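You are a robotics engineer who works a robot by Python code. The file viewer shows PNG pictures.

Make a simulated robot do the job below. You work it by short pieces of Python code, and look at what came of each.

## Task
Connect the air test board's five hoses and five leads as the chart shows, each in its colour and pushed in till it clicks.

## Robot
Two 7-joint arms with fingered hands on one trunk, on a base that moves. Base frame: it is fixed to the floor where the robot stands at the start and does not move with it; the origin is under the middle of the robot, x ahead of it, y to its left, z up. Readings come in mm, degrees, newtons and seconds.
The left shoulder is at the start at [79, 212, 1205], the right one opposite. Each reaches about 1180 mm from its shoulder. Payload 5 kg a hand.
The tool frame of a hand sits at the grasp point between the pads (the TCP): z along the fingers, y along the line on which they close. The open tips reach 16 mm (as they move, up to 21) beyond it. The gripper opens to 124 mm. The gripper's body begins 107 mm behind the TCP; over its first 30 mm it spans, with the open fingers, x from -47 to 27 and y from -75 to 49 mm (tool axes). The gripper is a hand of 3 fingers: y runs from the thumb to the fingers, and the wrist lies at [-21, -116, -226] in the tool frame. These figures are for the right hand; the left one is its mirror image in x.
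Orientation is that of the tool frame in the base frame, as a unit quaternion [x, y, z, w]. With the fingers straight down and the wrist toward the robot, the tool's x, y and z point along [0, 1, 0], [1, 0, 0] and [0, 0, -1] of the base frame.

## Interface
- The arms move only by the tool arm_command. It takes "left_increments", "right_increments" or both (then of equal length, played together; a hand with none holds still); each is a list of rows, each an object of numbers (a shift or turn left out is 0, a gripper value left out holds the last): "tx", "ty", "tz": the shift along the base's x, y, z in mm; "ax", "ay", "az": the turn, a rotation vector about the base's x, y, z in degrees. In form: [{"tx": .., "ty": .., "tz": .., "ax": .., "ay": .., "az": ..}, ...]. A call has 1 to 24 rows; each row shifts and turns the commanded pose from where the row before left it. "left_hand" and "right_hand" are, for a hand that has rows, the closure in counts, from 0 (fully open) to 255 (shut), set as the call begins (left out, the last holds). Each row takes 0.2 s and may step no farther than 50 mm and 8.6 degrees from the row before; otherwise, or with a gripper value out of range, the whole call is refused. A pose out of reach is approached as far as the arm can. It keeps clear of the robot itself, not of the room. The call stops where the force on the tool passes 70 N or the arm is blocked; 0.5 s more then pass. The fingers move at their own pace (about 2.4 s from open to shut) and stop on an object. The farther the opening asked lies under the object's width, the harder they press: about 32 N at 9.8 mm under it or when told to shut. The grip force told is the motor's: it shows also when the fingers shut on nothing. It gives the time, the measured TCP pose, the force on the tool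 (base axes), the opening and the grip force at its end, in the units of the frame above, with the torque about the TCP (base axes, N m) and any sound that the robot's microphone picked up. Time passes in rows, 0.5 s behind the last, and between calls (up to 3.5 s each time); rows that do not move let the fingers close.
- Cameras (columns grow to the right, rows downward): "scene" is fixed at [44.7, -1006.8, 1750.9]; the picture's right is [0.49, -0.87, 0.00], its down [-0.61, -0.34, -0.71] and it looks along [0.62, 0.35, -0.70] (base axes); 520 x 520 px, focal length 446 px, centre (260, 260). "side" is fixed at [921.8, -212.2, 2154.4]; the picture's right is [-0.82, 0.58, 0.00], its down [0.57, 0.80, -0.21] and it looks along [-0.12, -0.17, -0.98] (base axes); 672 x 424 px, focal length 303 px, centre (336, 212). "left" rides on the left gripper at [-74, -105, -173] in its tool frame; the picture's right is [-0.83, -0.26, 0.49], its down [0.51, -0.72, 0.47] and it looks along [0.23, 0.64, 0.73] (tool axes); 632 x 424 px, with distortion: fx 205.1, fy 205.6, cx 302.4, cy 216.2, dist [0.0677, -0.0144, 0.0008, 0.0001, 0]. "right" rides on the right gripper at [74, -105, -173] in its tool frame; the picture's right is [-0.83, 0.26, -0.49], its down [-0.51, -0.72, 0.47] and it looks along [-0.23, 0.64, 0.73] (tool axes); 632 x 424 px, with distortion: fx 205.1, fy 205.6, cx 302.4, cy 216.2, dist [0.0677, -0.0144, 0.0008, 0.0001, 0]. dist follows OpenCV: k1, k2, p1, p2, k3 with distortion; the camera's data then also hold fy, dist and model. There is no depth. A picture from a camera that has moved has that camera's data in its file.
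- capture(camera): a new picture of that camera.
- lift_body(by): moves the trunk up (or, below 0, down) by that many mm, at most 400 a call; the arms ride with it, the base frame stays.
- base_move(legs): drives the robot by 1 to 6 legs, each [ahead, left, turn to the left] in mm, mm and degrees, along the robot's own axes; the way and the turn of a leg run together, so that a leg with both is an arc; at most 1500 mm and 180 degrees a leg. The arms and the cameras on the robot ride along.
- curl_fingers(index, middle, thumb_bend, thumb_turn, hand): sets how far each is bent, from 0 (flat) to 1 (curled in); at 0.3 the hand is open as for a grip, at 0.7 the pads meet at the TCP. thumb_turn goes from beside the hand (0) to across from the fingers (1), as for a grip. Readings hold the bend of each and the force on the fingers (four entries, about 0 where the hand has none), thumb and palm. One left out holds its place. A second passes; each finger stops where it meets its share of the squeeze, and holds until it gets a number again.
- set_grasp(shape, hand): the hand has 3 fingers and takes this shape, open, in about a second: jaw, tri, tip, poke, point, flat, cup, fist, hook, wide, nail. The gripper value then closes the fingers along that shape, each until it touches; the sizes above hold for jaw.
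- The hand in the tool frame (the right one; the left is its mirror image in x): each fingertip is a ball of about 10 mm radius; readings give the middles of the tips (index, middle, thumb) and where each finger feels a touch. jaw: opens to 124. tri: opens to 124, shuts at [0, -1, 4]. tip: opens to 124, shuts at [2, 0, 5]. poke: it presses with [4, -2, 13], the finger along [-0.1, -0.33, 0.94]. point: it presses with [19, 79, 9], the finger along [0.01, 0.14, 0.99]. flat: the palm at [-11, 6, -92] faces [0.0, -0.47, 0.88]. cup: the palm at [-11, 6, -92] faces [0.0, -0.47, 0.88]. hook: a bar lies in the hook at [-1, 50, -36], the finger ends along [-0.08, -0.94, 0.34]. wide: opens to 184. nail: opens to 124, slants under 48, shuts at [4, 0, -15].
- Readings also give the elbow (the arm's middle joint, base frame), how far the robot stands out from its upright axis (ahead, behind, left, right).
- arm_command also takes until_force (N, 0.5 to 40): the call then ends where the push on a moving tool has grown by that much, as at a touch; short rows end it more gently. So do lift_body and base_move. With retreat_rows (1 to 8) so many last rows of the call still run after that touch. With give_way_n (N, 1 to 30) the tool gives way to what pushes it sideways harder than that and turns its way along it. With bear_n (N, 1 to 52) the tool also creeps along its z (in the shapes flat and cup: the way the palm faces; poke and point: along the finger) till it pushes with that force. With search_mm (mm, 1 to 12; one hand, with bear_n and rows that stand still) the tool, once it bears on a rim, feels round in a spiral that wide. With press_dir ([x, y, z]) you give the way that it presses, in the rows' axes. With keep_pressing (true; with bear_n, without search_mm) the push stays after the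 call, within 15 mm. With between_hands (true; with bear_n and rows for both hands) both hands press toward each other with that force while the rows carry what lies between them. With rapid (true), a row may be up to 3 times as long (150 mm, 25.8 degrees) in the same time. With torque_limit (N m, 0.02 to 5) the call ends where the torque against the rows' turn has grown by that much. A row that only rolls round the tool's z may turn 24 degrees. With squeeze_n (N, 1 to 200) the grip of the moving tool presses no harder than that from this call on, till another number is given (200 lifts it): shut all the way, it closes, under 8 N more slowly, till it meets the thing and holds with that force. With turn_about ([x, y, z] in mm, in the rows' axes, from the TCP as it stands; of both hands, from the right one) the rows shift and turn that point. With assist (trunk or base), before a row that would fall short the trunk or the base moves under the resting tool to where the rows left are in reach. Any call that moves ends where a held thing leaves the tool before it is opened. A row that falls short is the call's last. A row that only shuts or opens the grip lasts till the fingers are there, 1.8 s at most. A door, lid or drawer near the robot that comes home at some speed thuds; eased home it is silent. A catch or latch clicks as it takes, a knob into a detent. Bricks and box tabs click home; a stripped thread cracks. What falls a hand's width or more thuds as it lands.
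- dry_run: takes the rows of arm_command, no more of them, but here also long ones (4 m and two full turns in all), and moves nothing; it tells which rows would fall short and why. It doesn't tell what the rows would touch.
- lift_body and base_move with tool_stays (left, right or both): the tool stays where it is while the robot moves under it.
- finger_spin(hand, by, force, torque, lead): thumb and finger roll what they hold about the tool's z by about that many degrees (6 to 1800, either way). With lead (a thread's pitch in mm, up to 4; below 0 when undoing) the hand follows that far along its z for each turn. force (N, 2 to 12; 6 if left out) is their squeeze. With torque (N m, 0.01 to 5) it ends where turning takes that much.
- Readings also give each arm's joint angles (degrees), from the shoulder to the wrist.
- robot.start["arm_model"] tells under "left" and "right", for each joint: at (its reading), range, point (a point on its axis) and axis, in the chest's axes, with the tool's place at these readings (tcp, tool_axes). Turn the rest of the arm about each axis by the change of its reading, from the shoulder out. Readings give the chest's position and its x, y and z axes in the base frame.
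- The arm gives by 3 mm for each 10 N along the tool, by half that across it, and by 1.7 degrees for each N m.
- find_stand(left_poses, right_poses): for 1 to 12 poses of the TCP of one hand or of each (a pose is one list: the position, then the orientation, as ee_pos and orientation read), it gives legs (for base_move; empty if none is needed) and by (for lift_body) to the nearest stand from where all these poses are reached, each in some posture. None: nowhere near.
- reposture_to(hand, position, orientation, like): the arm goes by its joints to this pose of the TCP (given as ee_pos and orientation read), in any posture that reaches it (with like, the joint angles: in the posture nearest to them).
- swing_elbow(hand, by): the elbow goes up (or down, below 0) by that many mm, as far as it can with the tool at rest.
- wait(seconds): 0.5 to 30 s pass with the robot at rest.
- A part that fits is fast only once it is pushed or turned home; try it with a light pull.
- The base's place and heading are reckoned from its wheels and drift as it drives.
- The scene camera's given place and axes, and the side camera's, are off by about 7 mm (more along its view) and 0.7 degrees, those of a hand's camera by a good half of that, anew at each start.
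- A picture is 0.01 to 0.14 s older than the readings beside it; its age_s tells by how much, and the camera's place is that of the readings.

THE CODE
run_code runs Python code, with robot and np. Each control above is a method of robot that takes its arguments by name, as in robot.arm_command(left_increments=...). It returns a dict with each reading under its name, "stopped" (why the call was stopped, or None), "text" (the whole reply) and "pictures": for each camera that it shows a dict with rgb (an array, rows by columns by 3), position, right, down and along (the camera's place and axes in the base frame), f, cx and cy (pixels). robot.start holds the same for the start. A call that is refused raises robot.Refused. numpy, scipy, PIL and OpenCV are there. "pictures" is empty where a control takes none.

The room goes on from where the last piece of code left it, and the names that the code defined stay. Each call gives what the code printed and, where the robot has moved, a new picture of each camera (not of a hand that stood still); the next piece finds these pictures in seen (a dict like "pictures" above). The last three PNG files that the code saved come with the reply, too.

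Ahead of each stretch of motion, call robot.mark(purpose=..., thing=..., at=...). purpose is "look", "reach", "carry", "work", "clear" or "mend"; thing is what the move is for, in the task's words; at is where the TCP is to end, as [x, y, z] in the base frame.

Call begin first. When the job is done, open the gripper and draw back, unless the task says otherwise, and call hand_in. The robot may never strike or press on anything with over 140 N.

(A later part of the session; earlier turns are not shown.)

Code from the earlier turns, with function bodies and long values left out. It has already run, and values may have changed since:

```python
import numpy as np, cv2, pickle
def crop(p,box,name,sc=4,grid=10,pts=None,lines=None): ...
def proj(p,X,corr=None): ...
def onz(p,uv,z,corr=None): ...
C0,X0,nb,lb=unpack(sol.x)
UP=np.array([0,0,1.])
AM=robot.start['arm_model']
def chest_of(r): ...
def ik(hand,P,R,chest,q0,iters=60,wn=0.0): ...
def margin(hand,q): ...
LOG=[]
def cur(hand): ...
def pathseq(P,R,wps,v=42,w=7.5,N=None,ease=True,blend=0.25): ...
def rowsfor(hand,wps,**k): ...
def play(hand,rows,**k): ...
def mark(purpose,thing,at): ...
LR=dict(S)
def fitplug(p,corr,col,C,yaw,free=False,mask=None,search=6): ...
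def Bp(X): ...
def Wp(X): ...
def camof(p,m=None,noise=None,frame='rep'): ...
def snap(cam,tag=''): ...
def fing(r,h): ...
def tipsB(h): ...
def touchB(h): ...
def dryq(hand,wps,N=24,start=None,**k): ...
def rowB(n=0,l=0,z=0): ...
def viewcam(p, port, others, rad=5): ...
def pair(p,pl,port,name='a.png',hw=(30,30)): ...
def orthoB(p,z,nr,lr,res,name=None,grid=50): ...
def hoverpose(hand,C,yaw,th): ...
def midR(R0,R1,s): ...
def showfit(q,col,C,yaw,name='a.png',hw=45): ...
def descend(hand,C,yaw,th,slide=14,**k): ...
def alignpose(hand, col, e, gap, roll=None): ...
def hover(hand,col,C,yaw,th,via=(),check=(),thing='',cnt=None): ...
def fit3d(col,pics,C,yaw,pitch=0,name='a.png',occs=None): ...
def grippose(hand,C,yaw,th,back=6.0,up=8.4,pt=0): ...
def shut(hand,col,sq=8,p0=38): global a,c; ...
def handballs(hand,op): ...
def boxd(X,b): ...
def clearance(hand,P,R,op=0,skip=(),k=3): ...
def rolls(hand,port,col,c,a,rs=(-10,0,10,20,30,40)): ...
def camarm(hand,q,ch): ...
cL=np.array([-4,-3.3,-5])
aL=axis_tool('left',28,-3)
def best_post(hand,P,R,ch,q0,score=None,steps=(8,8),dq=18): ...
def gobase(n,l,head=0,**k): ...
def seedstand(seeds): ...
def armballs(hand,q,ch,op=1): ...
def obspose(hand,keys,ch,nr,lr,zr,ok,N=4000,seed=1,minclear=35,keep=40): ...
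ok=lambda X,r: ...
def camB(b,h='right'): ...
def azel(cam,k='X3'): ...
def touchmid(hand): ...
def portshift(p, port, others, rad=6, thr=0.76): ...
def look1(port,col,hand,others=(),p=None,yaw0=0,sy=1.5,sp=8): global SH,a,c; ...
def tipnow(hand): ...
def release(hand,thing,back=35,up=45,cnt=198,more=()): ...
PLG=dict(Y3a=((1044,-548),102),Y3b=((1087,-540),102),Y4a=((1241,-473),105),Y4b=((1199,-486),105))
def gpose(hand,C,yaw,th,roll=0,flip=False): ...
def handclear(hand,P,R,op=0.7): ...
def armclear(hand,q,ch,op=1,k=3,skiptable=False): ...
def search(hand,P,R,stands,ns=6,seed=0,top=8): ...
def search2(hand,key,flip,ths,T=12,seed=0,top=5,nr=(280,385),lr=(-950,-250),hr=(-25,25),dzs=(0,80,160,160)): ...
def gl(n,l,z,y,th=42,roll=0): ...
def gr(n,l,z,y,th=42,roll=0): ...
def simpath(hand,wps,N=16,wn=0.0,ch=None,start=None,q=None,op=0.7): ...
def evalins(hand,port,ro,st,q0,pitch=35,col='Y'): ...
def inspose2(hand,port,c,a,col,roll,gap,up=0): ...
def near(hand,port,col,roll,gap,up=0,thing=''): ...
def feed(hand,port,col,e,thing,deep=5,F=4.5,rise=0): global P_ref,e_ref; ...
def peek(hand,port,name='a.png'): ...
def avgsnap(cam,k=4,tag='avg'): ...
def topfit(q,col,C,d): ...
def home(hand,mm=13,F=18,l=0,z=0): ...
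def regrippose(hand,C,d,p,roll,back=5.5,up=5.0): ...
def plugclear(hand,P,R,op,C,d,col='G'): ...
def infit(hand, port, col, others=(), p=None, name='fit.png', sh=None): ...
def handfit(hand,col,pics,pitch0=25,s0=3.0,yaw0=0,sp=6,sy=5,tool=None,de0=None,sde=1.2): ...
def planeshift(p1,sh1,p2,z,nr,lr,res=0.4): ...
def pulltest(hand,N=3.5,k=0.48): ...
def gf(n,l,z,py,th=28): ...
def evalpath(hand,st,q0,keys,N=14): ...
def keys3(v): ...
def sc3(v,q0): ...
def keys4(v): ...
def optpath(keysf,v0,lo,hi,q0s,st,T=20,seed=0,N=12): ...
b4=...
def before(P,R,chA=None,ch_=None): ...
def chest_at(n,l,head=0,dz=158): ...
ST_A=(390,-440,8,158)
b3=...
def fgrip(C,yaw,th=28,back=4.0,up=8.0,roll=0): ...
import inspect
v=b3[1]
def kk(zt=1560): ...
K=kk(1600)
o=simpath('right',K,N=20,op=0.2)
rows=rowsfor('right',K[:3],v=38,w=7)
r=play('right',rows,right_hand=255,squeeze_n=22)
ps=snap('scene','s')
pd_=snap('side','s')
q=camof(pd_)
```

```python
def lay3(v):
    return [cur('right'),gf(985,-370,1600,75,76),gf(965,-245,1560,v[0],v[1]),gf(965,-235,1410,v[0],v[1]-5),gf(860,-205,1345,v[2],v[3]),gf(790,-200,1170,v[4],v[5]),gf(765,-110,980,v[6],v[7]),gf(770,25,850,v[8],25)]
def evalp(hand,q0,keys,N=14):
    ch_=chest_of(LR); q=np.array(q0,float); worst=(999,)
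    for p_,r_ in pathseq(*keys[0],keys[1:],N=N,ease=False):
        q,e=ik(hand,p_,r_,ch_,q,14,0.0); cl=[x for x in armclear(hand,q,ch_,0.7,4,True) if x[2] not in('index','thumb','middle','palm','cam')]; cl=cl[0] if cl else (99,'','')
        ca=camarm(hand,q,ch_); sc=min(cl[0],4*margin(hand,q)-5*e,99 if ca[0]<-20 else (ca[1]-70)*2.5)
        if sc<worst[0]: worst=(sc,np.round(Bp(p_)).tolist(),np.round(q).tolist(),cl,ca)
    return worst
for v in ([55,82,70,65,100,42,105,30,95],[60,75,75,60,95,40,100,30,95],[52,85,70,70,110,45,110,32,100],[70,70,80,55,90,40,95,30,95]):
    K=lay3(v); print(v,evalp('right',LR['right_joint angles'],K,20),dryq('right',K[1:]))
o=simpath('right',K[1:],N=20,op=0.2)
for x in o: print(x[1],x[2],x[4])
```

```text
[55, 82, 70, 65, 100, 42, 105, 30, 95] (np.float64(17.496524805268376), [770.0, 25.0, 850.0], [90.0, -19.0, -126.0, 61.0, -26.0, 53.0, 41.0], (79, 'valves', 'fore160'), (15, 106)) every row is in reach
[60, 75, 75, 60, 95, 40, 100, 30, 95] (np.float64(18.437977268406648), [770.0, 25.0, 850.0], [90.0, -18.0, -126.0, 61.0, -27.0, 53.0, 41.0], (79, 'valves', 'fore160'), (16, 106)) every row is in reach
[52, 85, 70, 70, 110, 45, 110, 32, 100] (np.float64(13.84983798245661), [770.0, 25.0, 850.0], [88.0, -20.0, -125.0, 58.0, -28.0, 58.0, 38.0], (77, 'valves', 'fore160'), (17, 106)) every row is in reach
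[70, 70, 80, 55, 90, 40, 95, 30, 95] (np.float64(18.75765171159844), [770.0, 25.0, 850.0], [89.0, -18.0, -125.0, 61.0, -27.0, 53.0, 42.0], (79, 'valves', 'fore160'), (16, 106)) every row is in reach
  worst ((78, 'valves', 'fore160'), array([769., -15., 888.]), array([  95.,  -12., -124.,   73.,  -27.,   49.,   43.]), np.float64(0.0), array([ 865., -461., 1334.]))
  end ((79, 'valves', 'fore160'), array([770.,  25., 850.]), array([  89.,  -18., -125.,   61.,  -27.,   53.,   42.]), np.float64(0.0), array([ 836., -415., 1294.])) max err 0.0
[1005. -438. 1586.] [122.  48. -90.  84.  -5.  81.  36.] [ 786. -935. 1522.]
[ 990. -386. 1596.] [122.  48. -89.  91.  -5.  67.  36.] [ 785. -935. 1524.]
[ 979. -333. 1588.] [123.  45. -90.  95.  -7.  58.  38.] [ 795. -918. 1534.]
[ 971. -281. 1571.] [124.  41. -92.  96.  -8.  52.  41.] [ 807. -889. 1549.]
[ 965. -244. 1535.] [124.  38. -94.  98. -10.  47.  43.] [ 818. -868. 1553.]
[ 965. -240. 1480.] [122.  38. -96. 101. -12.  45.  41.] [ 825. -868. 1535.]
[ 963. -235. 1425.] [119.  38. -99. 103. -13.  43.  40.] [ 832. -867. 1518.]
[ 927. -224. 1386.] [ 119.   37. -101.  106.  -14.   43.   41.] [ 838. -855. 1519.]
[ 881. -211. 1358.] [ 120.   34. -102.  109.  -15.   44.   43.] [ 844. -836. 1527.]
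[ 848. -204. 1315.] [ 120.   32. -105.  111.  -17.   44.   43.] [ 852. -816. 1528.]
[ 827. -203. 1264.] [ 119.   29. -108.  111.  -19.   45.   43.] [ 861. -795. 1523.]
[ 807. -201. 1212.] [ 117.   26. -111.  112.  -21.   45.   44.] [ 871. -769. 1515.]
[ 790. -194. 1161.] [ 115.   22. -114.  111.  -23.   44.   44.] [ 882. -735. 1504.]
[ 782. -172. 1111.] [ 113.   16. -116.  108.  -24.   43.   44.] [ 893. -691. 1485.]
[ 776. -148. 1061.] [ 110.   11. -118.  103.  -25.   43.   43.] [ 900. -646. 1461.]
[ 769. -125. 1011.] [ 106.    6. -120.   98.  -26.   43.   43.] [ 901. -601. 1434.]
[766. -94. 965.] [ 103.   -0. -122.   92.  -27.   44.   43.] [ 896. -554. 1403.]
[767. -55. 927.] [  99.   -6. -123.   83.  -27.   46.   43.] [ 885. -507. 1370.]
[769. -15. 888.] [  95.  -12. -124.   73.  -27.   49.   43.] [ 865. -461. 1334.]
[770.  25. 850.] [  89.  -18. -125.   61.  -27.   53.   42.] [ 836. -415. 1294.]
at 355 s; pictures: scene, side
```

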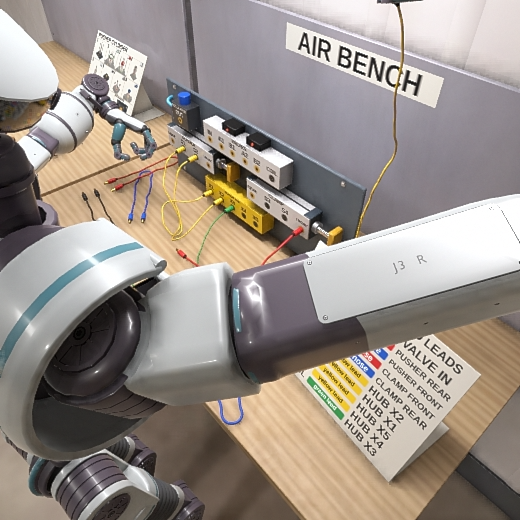

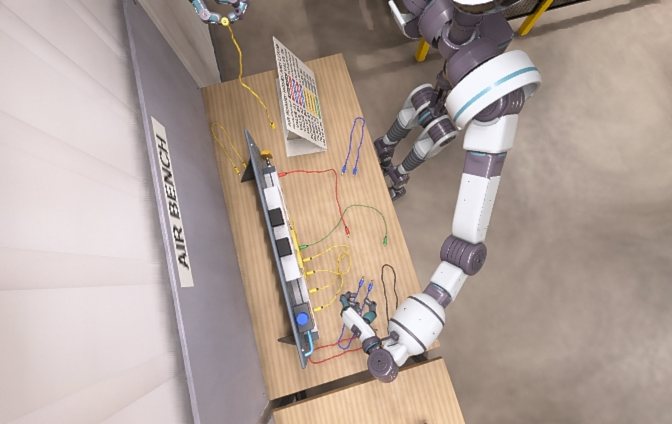

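```python
K=lay3([70,70,80,55,90,40,95,30,95]); K[3]=gf(965,-235,1430,70,66)
rows=rowsfor('right',K[1:4],v=28,w=6); print(len(rows))
r=play('right',rows); fing(r,'right')
ps=snap('scene','s'); pd_=snap('side','s'); crop(ps,(160,140,340,320),'a.png',5); crop(pd_,(250,130,400,280),'b.png',6)
```

```text
16
stopped: None | t 358.3
  right B [ 977.57 -239.07 1430.  ] F [ 1.46 -0.21 -0.6 ] open 4.8 grip 21.7 q [120.4, 38.3, -99.5, 102.9, -11.8, 42.6, 38.6] el [ 846. -871. 1523.]
   ['right_touch: [[0.6, 5.2, -6.1], -, [-0.9, -9.5, -7.1]]', "right joints allow a turn about the tool's z of: [230.0, -200.0]"]
  tips [[6.6, 11.8, -13.2], [-11.8, -2.6, -71.1], [2.7, -16.8, -16.1]] ff [17.6, 0.0, 0.0, 0.1, 17.5, 0.0] bend [0.74, 1.0, 0.5, 1.0] mom [-0.01 -0.    0.  ]
at 358 s; pictures: scene, right, side, a.png, b.png
```

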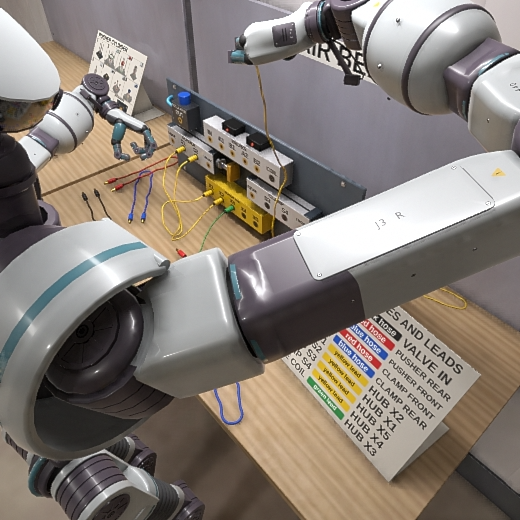

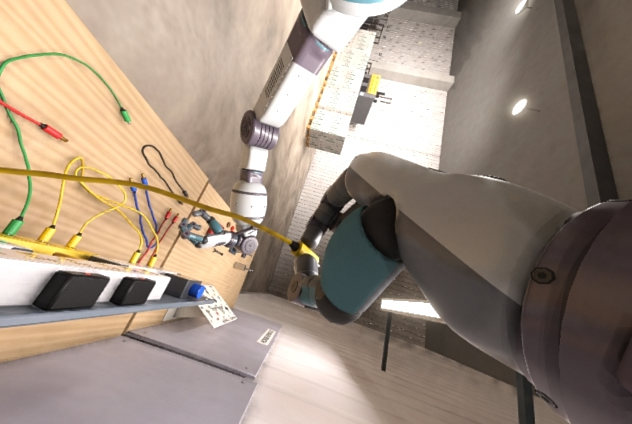

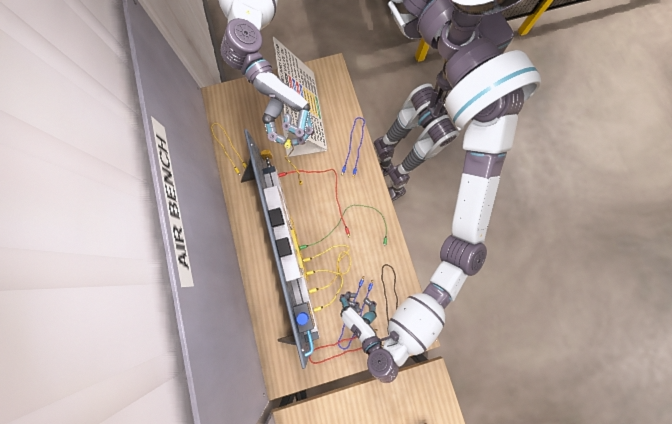

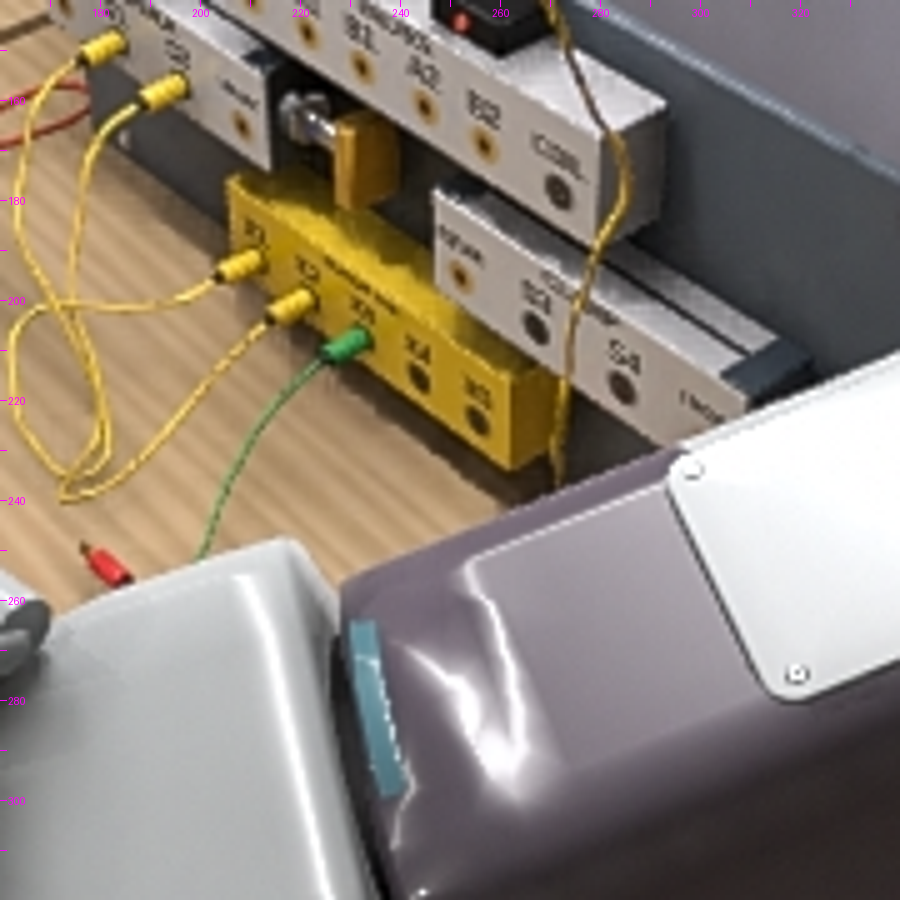

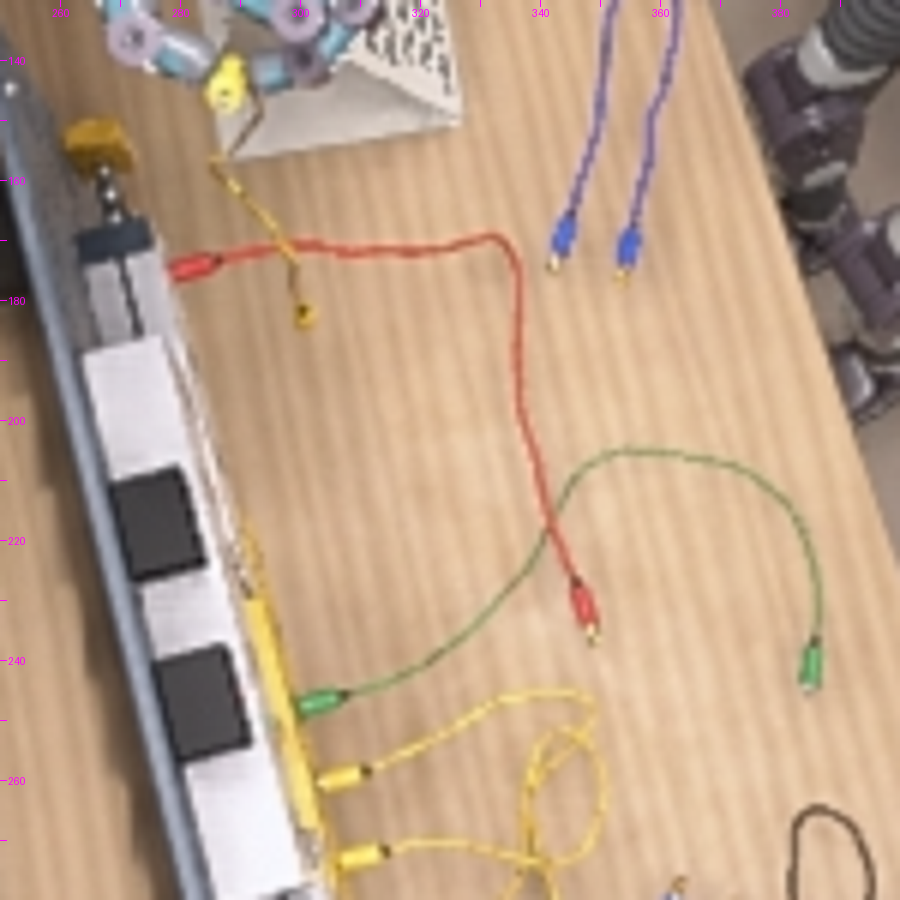

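```python
pd_=snap('side','s'); crop(pd_,(250,130,400,280),'b.png',6); q=camof(pd_)
print(Bp(onz(q,(300.5,182.5),880)), proj(q,Wp([965,-245,880])))
```

```text
[ 974.77 -321.04  880.  ] [307.17 198.04]
at 362 s; pictures: b.png
```

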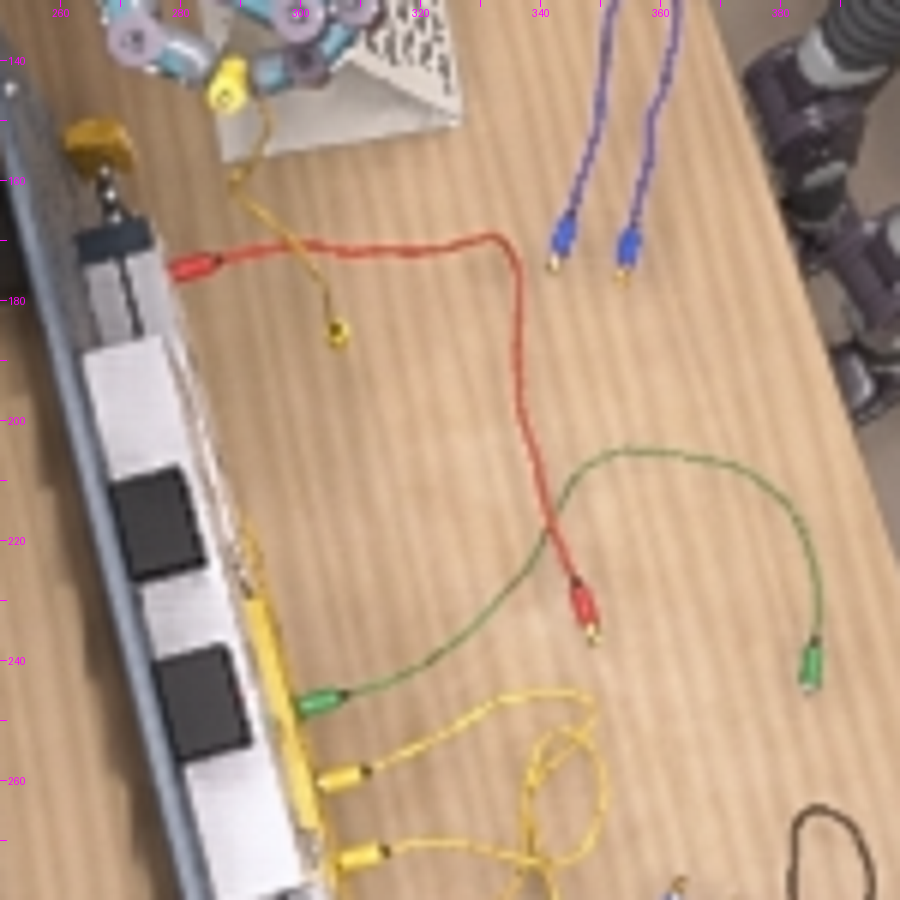

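```python
K=[gf(965,-180,1415,72,64),gf(935,-165,1378,75,61),gf(850,-150,1335,80,55),gf(810,-155,1260,85,48)]
K2=[gf(785,-165,1150,90,40),gf(765,-110,980,94,30),gf(765,0,850,93,25)]
print(dryq('right',K+K2),evalp('right',LR['right_joint angles'],[cur('right')]+K+K2,20))
rows=rowsfor('right',K,v=22,w=6); print(len(rows))
r=play('right',rows)
pd_=snap('side','s'); crop(pd_,(250,130,400,280),'b.png',6)
```

```text
every row is in reach (np.float64(29.26595858670968), [765.0, -0.0, 850.0], [92.0, -16.0, -128.0, 68.0, -24.0, 48.0, 42.0], (78, 'valves', 'fore160'), (11, 107))
15
stopped: None | t 366.7
  right B [ 822.06 -156.5  1261.2 ] F [-0.52 -0.62  0.8 ] open 5.5 grip 21.9 q [119.0, 22.9, -108.2, 109.5, -16.3, 41.1, 43.4] el [ 886. -749. 1533.]
   ['right_touch: [[1.0, 4.3, -6.1], -, [-0.8, -10.1, -6.6]]', "right joints allow a turn about the tool's z of: [230.0, -200.0]"]
at 367 s; pictures: scene, right, side, b.png
```

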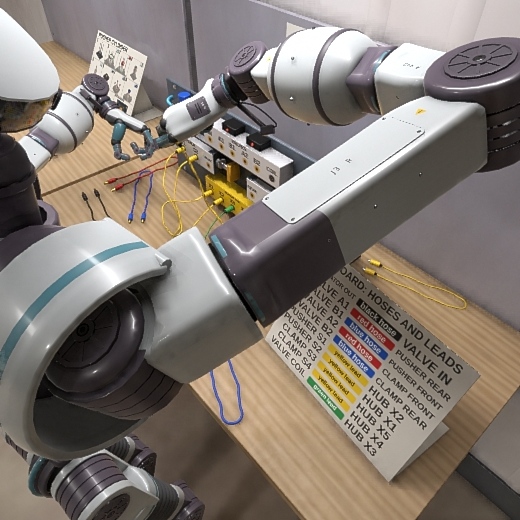

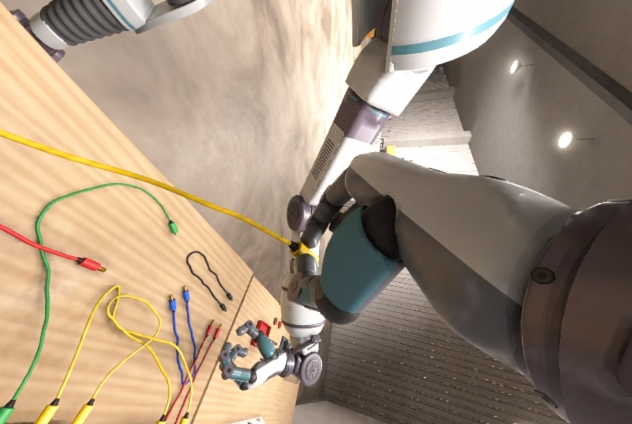

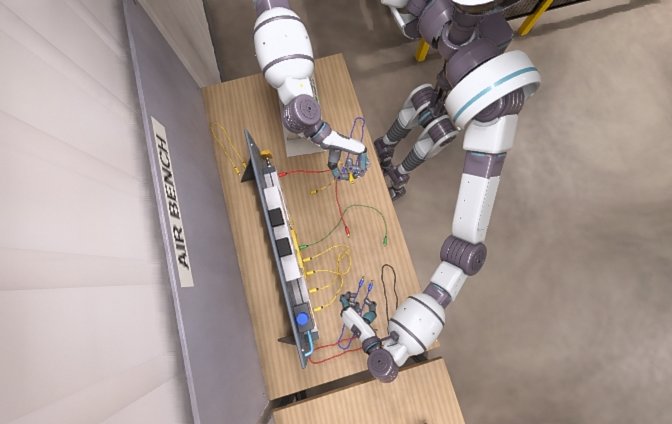

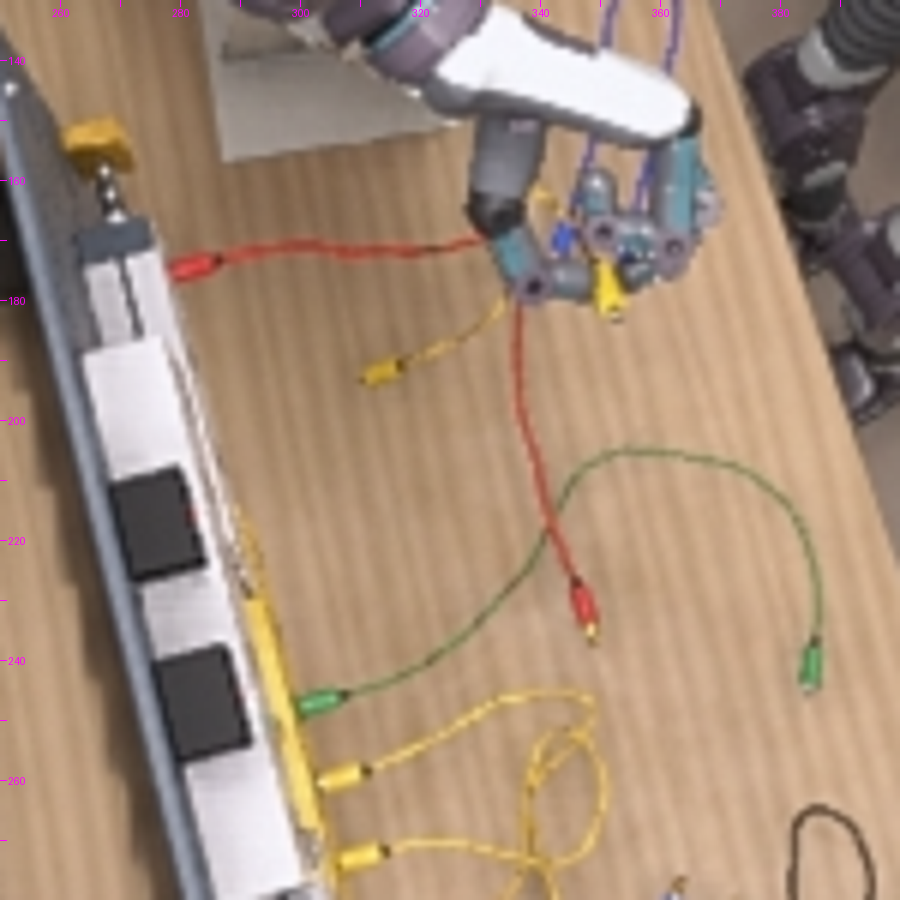

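```python
Pg,Rg=fgrip(Wp([765,20,827.5]),92,22,back=3,up=6.5,roll=-6)
K2=[gf(790,-135,1150,90,40),gf(768,-75,980,92,28),(Pg+UP*35-lb*8,Rg),(Pg+UP*10,Rg)]
print(dryq('right',K2+[(Pg,Rg)]),evalp('right',LR['right_joint angles'],[cur('right')]+K2+[(Pg,Rg)],20))
rows=rowsfor('right',K2,v=34,w=6); print(len(rows))
r=play('right',rows); print(tipsB('right'),touchB('right'))
pd_=snap('side','s'); crop(pd_,(270,150,420,300),'b.png',6)
```

```text
every row is in reach (np.float64(9.092917712314348), [761.0, 26.0, 822.0], [86.0, -21.0, -128.0, 54.0, -21.0, 58.0, 42.0], (77, 'valves', 'fore160'), (21, 105))
16
stopped: None | t 371.1
  right B [774.29  23.08 830.9 ] F [ 0.34  0.23 -0.2 ] open 5.0 grip 22.2 q [72.7, -14.5, -101.8, 54.4, -56.4, 67.9, 55.5] el [ 824. -444. 1179.]
   ['right_touch: [[0.8, 4.4, -5.5], -, [0.6, -10.1, -6.0]]', "right joints allow a turn about the tool's z of: [270.0, -210.0]"]
[[751.5, 13.9, 842.5], [772.5, 10.6, 900.5], [780.3, 15.9, 840.9]] [[758.1, 23.1, 836.1], None, [772.5, 23.6, 835.1]]
at 371 s; pictures: scene, right, side, b.png
```

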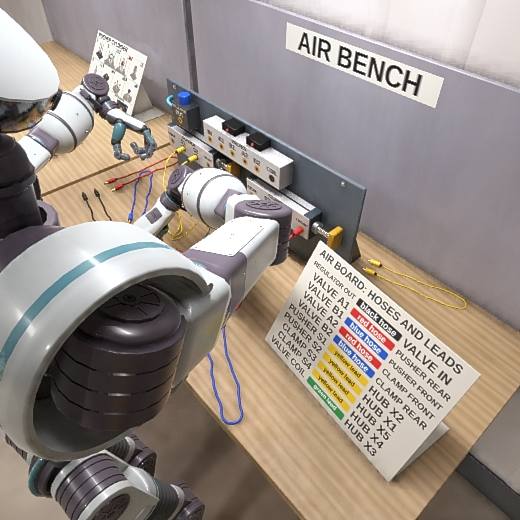

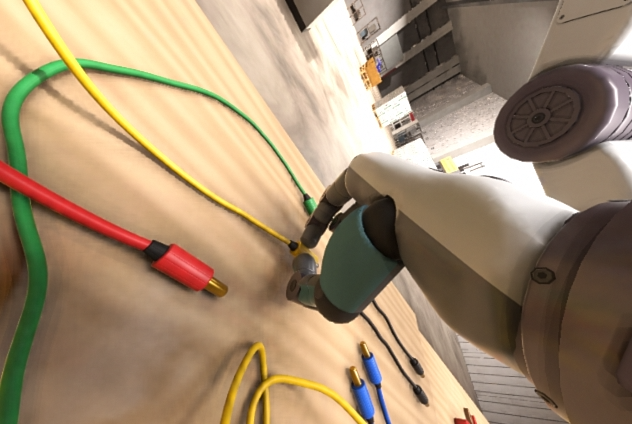

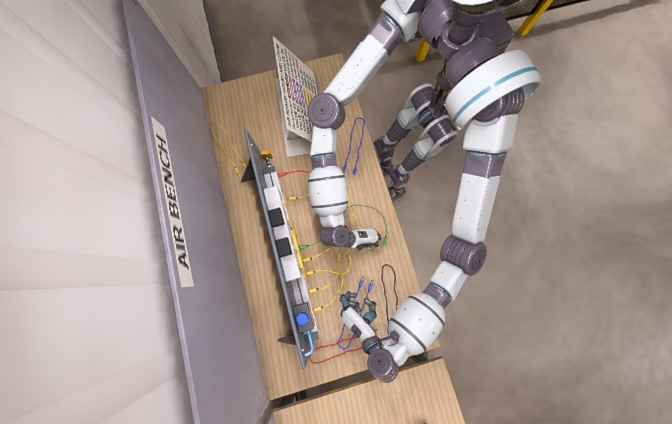

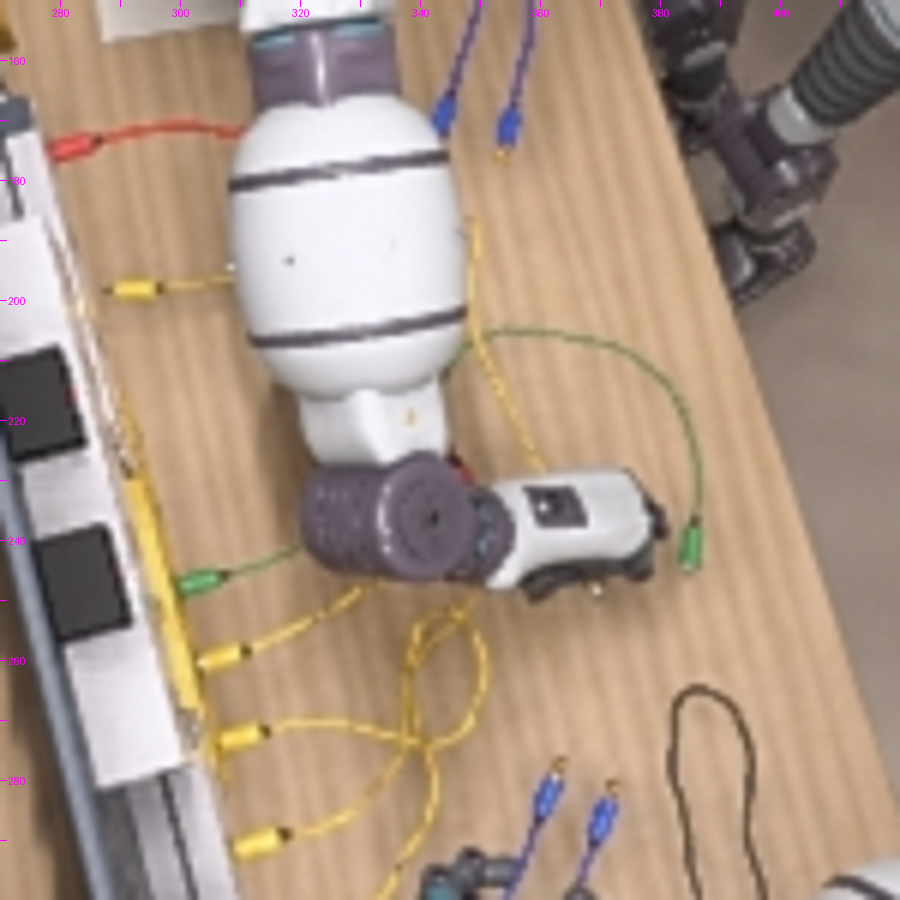

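```python
pd_=snap('side','s'); q=camof(pd_)
T3,yT3,s=fitplug(q,None,'Y',onz(q,(292.5,198),827.5),-15,search=6); print(Bp(T3),yT3,s)
orthoB(pd_,825,(600,1120),(-450,250),0.7,'a.png',50)
for th in (42,50):
    P_,R_=grippose('left',T3,yT3,th); print(th,clearance('left',P_,R_,0.3,skip=('table',)))
```

```text
[1024.71 -274.99  827.5 ] -20.700091631731567 0.8897811372638149
42 [(5.5, 'table', 'thumb'), (28.6, 'hub', 'index'), (58.5, 'plate', 'index')]
50 [(5.3, 'table', 'thumb'), (30.0, 'hub', 'index'), (59.2, 'plate', 'index')]
at 371 s; pictures: a.png
```

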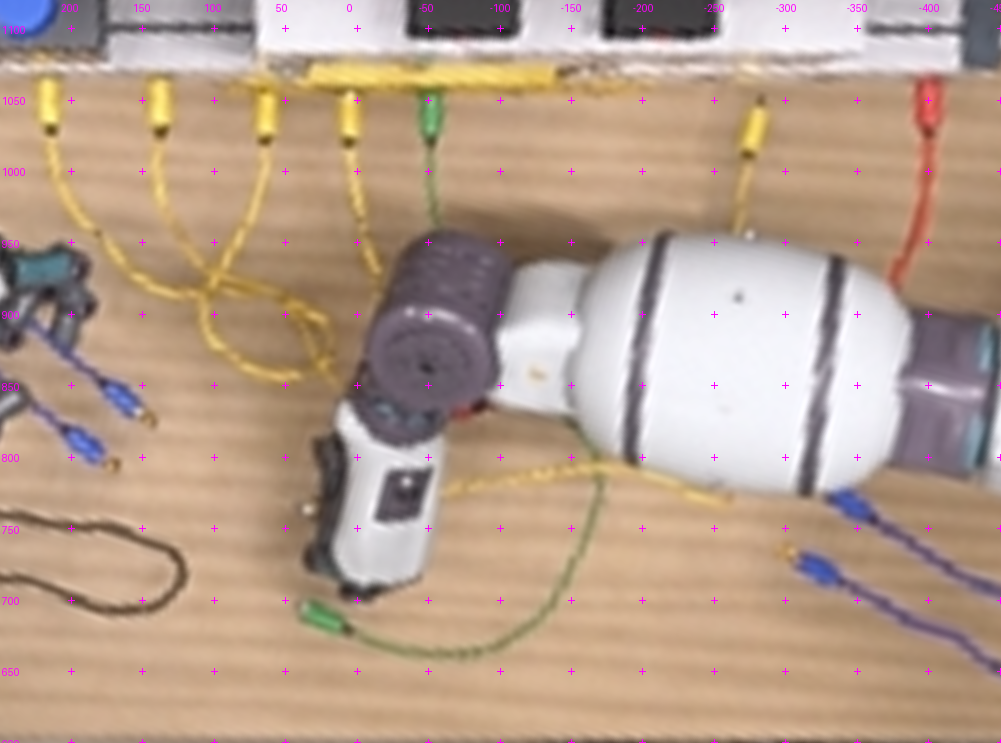

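```python
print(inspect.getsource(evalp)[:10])
hb=handballs('left',0.3); print(hb)
HOSE_CF=np.array([[1050,-340,981],[1010,-340,979],[970,-340,962],[930,-340,930],[870,-345,875],[812,-350,828]],float)
def polyd(X,Pl_):
    best=1e9
    for a_,b_ in zip(Pl_[:-1],Pl_[1:]):
        t=np.clip((X-a_)@(b_-a_)/((b_-a_)@(b_-a_)),0,1); best=min(best,np.linalg.norm(X-a_-t*(b_-a_)))
    return best
```

```text
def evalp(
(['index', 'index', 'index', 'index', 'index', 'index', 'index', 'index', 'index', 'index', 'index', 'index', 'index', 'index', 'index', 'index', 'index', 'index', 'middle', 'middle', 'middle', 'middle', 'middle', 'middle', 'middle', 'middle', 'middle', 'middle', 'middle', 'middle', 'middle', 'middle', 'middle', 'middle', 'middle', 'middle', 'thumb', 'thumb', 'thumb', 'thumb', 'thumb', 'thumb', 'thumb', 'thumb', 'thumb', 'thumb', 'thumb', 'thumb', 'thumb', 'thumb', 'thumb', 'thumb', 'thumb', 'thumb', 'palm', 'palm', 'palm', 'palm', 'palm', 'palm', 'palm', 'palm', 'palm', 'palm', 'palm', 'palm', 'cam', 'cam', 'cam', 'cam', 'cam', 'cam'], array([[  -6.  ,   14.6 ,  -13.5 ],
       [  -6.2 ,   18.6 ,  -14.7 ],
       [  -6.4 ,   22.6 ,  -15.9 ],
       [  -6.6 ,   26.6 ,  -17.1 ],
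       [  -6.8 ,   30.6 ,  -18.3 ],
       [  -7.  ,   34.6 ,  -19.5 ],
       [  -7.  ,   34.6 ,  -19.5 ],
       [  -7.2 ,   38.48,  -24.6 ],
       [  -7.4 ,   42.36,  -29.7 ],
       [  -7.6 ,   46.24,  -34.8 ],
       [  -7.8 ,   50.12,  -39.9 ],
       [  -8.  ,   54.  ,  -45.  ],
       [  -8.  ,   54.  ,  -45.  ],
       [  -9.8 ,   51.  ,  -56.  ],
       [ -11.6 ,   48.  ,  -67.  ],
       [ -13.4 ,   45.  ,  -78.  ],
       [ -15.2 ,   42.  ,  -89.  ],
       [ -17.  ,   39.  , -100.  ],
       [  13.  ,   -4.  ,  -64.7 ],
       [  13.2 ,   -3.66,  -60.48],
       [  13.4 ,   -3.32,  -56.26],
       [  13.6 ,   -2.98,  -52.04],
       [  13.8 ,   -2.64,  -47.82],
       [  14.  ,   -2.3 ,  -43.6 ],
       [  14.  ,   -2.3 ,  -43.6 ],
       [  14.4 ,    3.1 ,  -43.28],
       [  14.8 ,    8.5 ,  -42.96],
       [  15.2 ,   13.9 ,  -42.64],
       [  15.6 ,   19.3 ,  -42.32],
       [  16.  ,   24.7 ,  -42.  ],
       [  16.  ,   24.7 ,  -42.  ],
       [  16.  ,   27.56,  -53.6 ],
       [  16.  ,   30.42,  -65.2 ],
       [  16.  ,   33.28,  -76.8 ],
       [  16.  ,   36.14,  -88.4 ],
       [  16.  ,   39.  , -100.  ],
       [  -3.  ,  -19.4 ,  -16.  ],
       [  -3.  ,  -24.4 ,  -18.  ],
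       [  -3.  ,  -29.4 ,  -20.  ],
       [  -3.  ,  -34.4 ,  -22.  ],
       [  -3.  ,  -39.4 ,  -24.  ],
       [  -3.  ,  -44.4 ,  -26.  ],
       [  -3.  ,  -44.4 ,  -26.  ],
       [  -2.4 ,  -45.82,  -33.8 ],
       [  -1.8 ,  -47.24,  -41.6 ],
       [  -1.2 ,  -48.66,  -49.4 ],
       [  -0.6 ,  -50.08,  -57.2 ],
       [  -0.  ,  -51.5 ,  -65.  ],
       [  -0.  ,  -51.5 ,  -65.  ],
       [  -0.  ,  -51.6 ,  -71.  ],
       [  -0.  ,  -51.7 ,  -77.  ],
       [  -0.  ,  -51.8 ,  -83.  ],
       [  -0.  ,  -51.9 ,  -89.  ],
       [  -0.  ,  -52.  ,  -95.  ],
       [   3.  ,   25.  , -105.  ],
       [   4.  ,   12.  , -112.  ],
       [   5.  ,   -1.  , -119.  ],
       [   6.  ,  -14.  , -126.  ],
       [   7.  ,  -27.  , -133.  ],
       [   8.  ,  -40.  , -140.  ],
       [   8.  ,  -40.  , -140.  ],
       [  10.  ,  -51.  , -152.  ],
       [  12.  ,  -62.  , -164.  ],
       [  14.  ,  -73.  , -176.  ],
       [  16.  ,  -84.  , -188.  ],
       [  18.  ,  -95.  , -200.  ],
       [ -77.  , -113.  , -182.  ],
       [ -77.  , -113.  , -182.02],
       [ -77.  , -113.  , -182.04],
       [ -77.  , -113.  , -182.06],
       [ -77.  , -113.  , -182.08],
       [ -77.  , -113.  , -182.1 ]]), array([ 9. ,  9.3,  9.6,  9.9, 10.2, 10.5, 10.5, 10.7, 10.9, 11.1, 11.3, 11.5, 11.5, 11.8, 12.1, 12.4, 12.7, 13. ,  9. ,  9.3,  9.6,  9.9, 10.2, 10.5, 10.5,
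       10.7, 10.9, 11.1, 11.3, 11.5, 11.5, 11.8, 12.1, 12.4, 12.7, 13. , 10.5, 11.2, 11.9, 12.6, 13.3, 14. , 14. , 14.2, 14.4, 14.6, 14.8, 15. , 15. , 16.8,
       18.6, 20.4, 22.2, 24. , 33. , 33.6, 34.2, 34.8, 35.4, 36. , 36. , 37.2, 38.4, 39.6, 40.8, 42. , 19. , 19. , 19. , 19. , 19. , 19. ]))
at 371 s; pictures: none, as the robot has not moved
```

```python
def hosed(hand,P,R,Pl_,op=0.3):
    nm_,X,rad=handballs(hand,op); XB=Bp(P+X@R.T); ds=[polyd(x,Pl_)-r_-3 for x,r_ in zip(XB,rad)]; i=int(np.argmin(ds)); return round(ds[i]),nm_[i]
T3=Wp([1030,-279,827.5])
for yw in (-15,-25,-35):
  for ro in (0,-10,10):
    P_,R_=gpose('left',T3,yw,42,ro); print(yw,ro,hosed('left',P_,R_,HOSE_CF),clearance('left',P_,R_,0.3)[1:])
P_,R_=hoverpose('left',T3,-25,42); print(hosed('left',P_,R_,HOSE_CF))
```

```text
-15 0 (2, 'palm') [(32.8, 'hub', 'index'), (58.3, 'plate', 'index')]
-15 -10 (19, 'palm') [(29.1, 'hub', 'index'), (57.9, 'plate', 'index')]
-15 10 (-15, 'palm') [(38.6, 'hub', 'index'), (59.0, 'plate', 'index')]
-25 0 (23, 'palm') [(25.8, 'hub', 'index'), (51.7, 'plate', 'index')]
-25 -10 (39, 'palm') [(21.7, 'hub', 'index'), (51.1, 'plate', 'index')]
-25 10 (8, 'palm') [(32.2, 'hub', 'index'), (52.9, 'plate', 'index')]
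-35 0 (44, 'thumb') [(22.8, 'hub', 'index'), (45.4, 'plate', 'index')]
-35 -10 (51, 'thumb') [(17.5, 'hub', 'index'), (43.9, 'plate', 'index')]
-35 10 (31, 'palm') [(28.9, 'hub', 'index'), (46.9, 'plate', 'index')]
(34, 'thumb')
at 371 s; pictures: none, as the robot has not moved
```

```python
r=play('right',[rowB(0,0,-2)]*4,until_force=2.0); print(tipsB('right'),touchB('right'))
P,R=cur('right')
K=[(P+UP*25,R),(P+UP*70-lb*15,R)]
mark('clear','yellow lead',K[-1][0])
rows=[dict(tz=0)]*3+rowsfor('right',K,v=16)
r=play('right',rows,right_hand=198)
pd_=snap('side','s'); orthoB(pd_,825,(600,1120),(-450,250),0.7,'a.png',50)
```

```text
stopped: None | t 372.3
  right B [773.93  23.48 823.4 ] F [0.38 0.14 1.4 ] open 5.0 grip 22.0 q [68.8, -14.1, -95.7, 54.1, -64.4, 71.0, 57.0] el [ 812. -452. 1153.]
   ['right_touch: [[0.4, 5.7, -6.0], -, [1.6, -9.7, -5.2]]', "right joints allow a turn about the tool's z of: [70.0, -210.0]"]
[[751.1, 14.3, 834.9], [772.0, 10.9, 893.0], [779.9, 16.3, 833.5]] [[756.4, 23.6, 829.4], None, [771.7, 23.3, 826.6]]
stopped: None | t 375.8
  right B [773.44   7.52 892.4 ] F [-0.48 -0.71 -0.1 ] open 28.1 grip 0.0 q [73.5, -9.6, -94.0, 64.9, -63.5, 70.7, 64.1] el [ 848. -485. 1184.]
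   ["right joints allow a turn about the tool's z of: [70.0, -210.0]"]
at 376 s; pictures: scene, right, side, a.png
```

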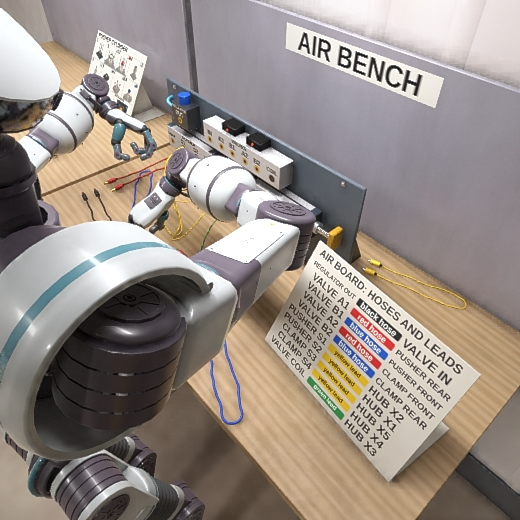

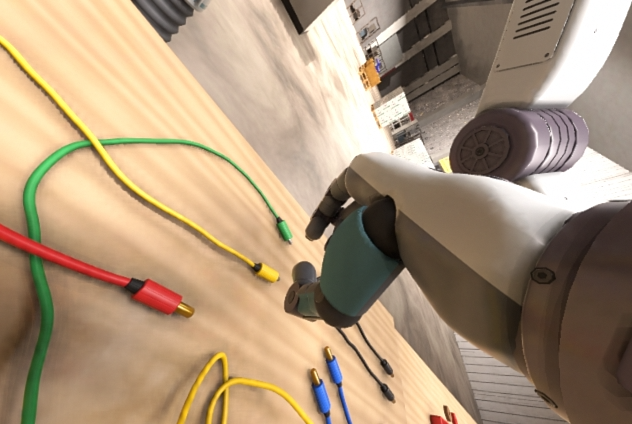

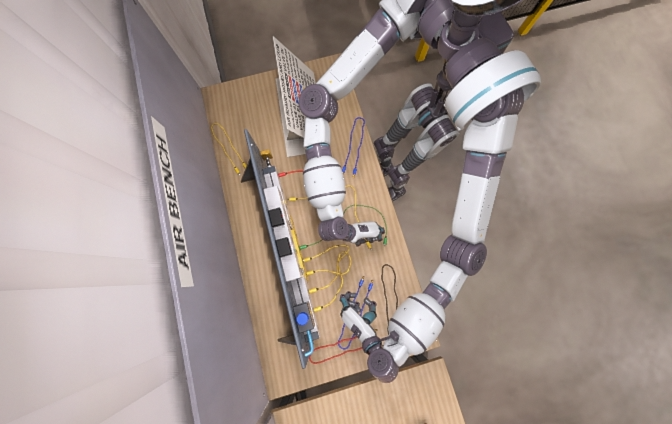

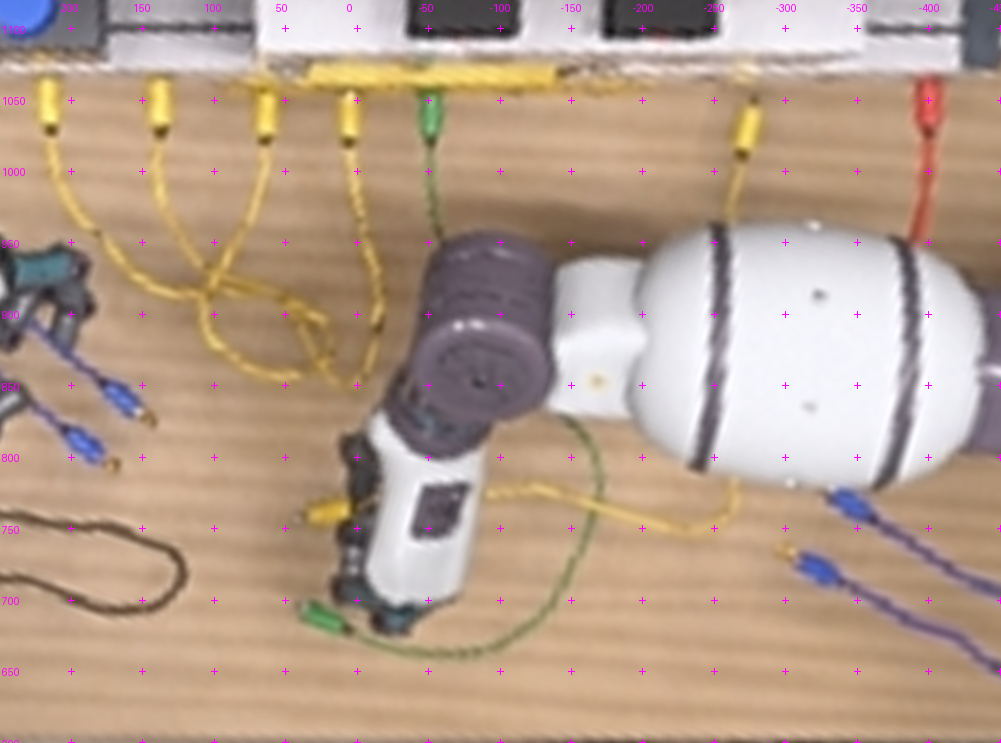

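```python
print(ST_A); print(b4[0],np.round(b4[1]),np.round(b4[2]),b4[3]); 
for q_ in b4[4]: print(np.round(q_))
print(PLG); print(LR['right_joint angles'])
ps=snap('scene','s'); q=camof(ps); crop(ps,(340,230,490,330),'a.png',7)
pd_=snap('side','s'); orthoB(pd_,825,(900,1340),(-950,-350),0.7,'b.png',50)
```

```text
(390, -440, 8, 158)
-6.723356844267512 [39. 69. 55. 32. 70. 36. 63. 62. 54. 36.] [ 111.   41. -128.   78. -127.   -7.  -91.] (np.float64(-6.723356844267512), [926.0, -280.0, 1479.0], [154.0, 20.0, -87.0, 131.0, -116.0, 115.0, 6.0], (99, '', ''), (2, 108))
[ 111.   41. -128.   78. -127.   -7.  -91.]
[ 111.   41. -128.   78. -127.   -7.  -91.]
[ 130.   45. -138.   91. -124.   -4.  -85.]
[ 124.   61. -111.  106. -130.   20.  -77.]
[ 125.   66.  -97.  117. -137.   39.  -57.]
[ 130.   65.  -89.  130. -144.   66.  -35.]
[ 140.   55.  -82.  135. -139.   97.  -20.]
[ 143.   36.  -79.  135. -130.  115.  -10.]
[ 154.   20.  -87.  131. -116.  115.    6.]
[ 148.   13.  -95.  138. -116.  115.   16.]
[ 141.    4. -106.  144. -131.  112.   24.]
[ 132.   -8. -120.  142. -143.  112.   31.]
[ 118.  -18. -129.  129. -135.  115.   42.]
[ 103.  -23. -136.  112. -130.  113.   45.]
{'Y3a': ((1044, -549), 103), 'Y3b': ((1085, -540), 103), 'Y4a': ((1241, -476), 105), 'Y4b': ((1200, -489), 102)}
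[73.5, -9.6, -94.0, 64.9, -63.5, 70.7, 64.1]
at 376 s; pictures: a.png, b.png
```

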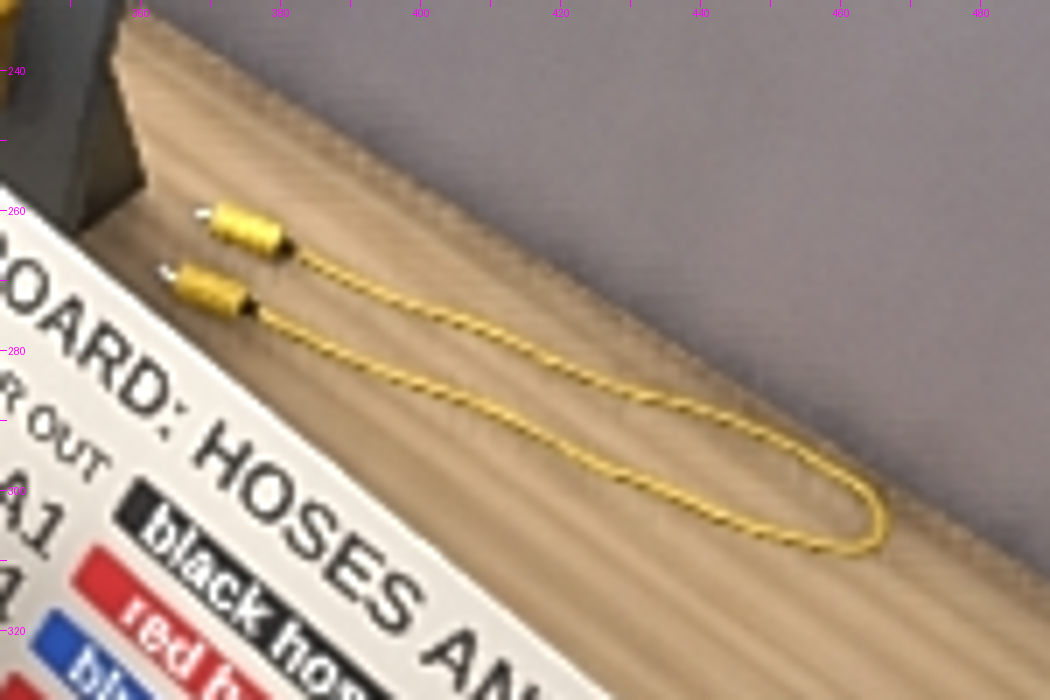

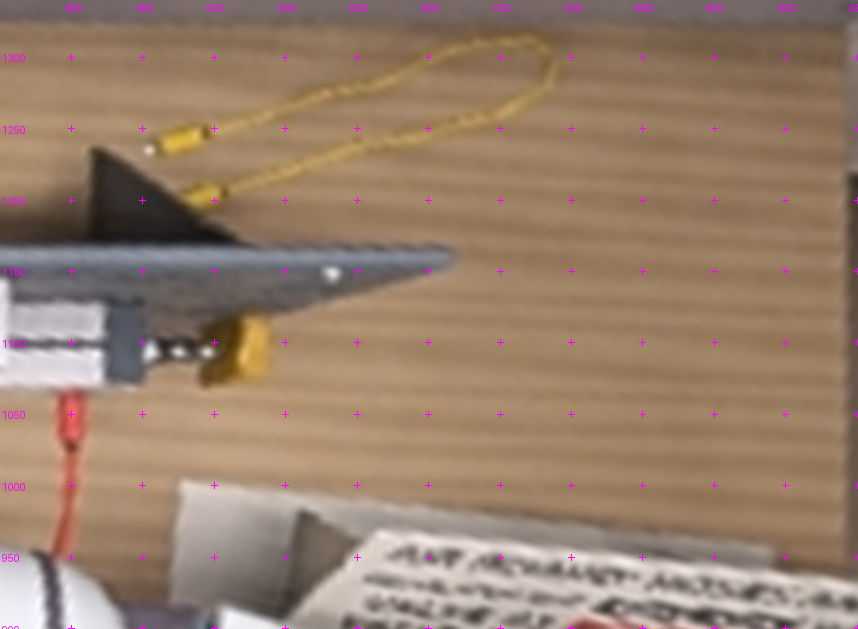

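```python
print(type(LOG),len(LOG)); 
last=None
for r_ in LOG:
    try:
        qq=np.round(r_['right_joint angles'])
        if last is None or np.abs(qq-last).max()>25: print(round(r_.get('t',r_.get('time',0))),qq,np.round(Bp(np.array(r_['right_ee_pos'])))); last=qq
    except Exception as e: print(type(r_),str(r_)[:100]); break
print(cL,aL)
```

```text
<class 'list'> 129
0 [  20.   86.   67.  130.  101. -108.   37.] [ 523. -271. 1296.]
0 [-32. 114.  42. 128. 122. -22.   4.] [715.  24. 928.]
0 [-23. 137.  19. 132. 114.   6.  15.] [691.  66. 872.]
0 [ 40. 101. -22. 116. 137. -49. -27.] [708.  62. 978.]
0 [-17. 143.  29. 102. 100. -54. 153.] [984. 161. 975.]
0 [ -7.  66.  34. 113. 117. -68. -17.] [652.  16. 882.]
0 [-58. 119.  71. 109.  50. -71. 173.] [989.  91. 872.]
0 [-60. 112.  70.  86. 149. -54. -35.] [876. 101. 885.]
0 [-53. 138.  74. 109.  53. -99. 172.] [990. 229. 974.]
0 [-41.  93.  66. 111. 115. -46.   7.] [812.  64. 990.]
0 [ -44.  126.   40.   80.  132. -106.  -99.] [725. -78. 884.]
0 [  0. 101.  57. 143.  88. -75.  61.] [ 679.  192. 1158.]
0 [ -2. 119.  24. 135.  90. -52.  60.] [ 719. -921. 1316.]
0 [-26. 101.  28. 107.  62.  32.  20.] [1137. -718. 1402.]
0 [ 116.   48. -108.   80.  -24.   93.   29.] [1070. -545. 1281.]
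0 [  90.   30. -117.   58.  -44.   91.    3.] [1087. -558.  882.]
0 [122.  47. -90.  76.  -6.  94.  35.] [1020. -490. 1575.]
0 [ 120.   38. -100.  103.  -12.   43.   39.] [ 965. -236. 1430.]
0 [  73.  -14. -102.   54.  -56.   68.   56.] [762.  26. 831.]
[-4.  -3.3 -5. ] [-0.88 -0.05  0.47]
at 376 s; pictures: none, as the robot has not moved
```

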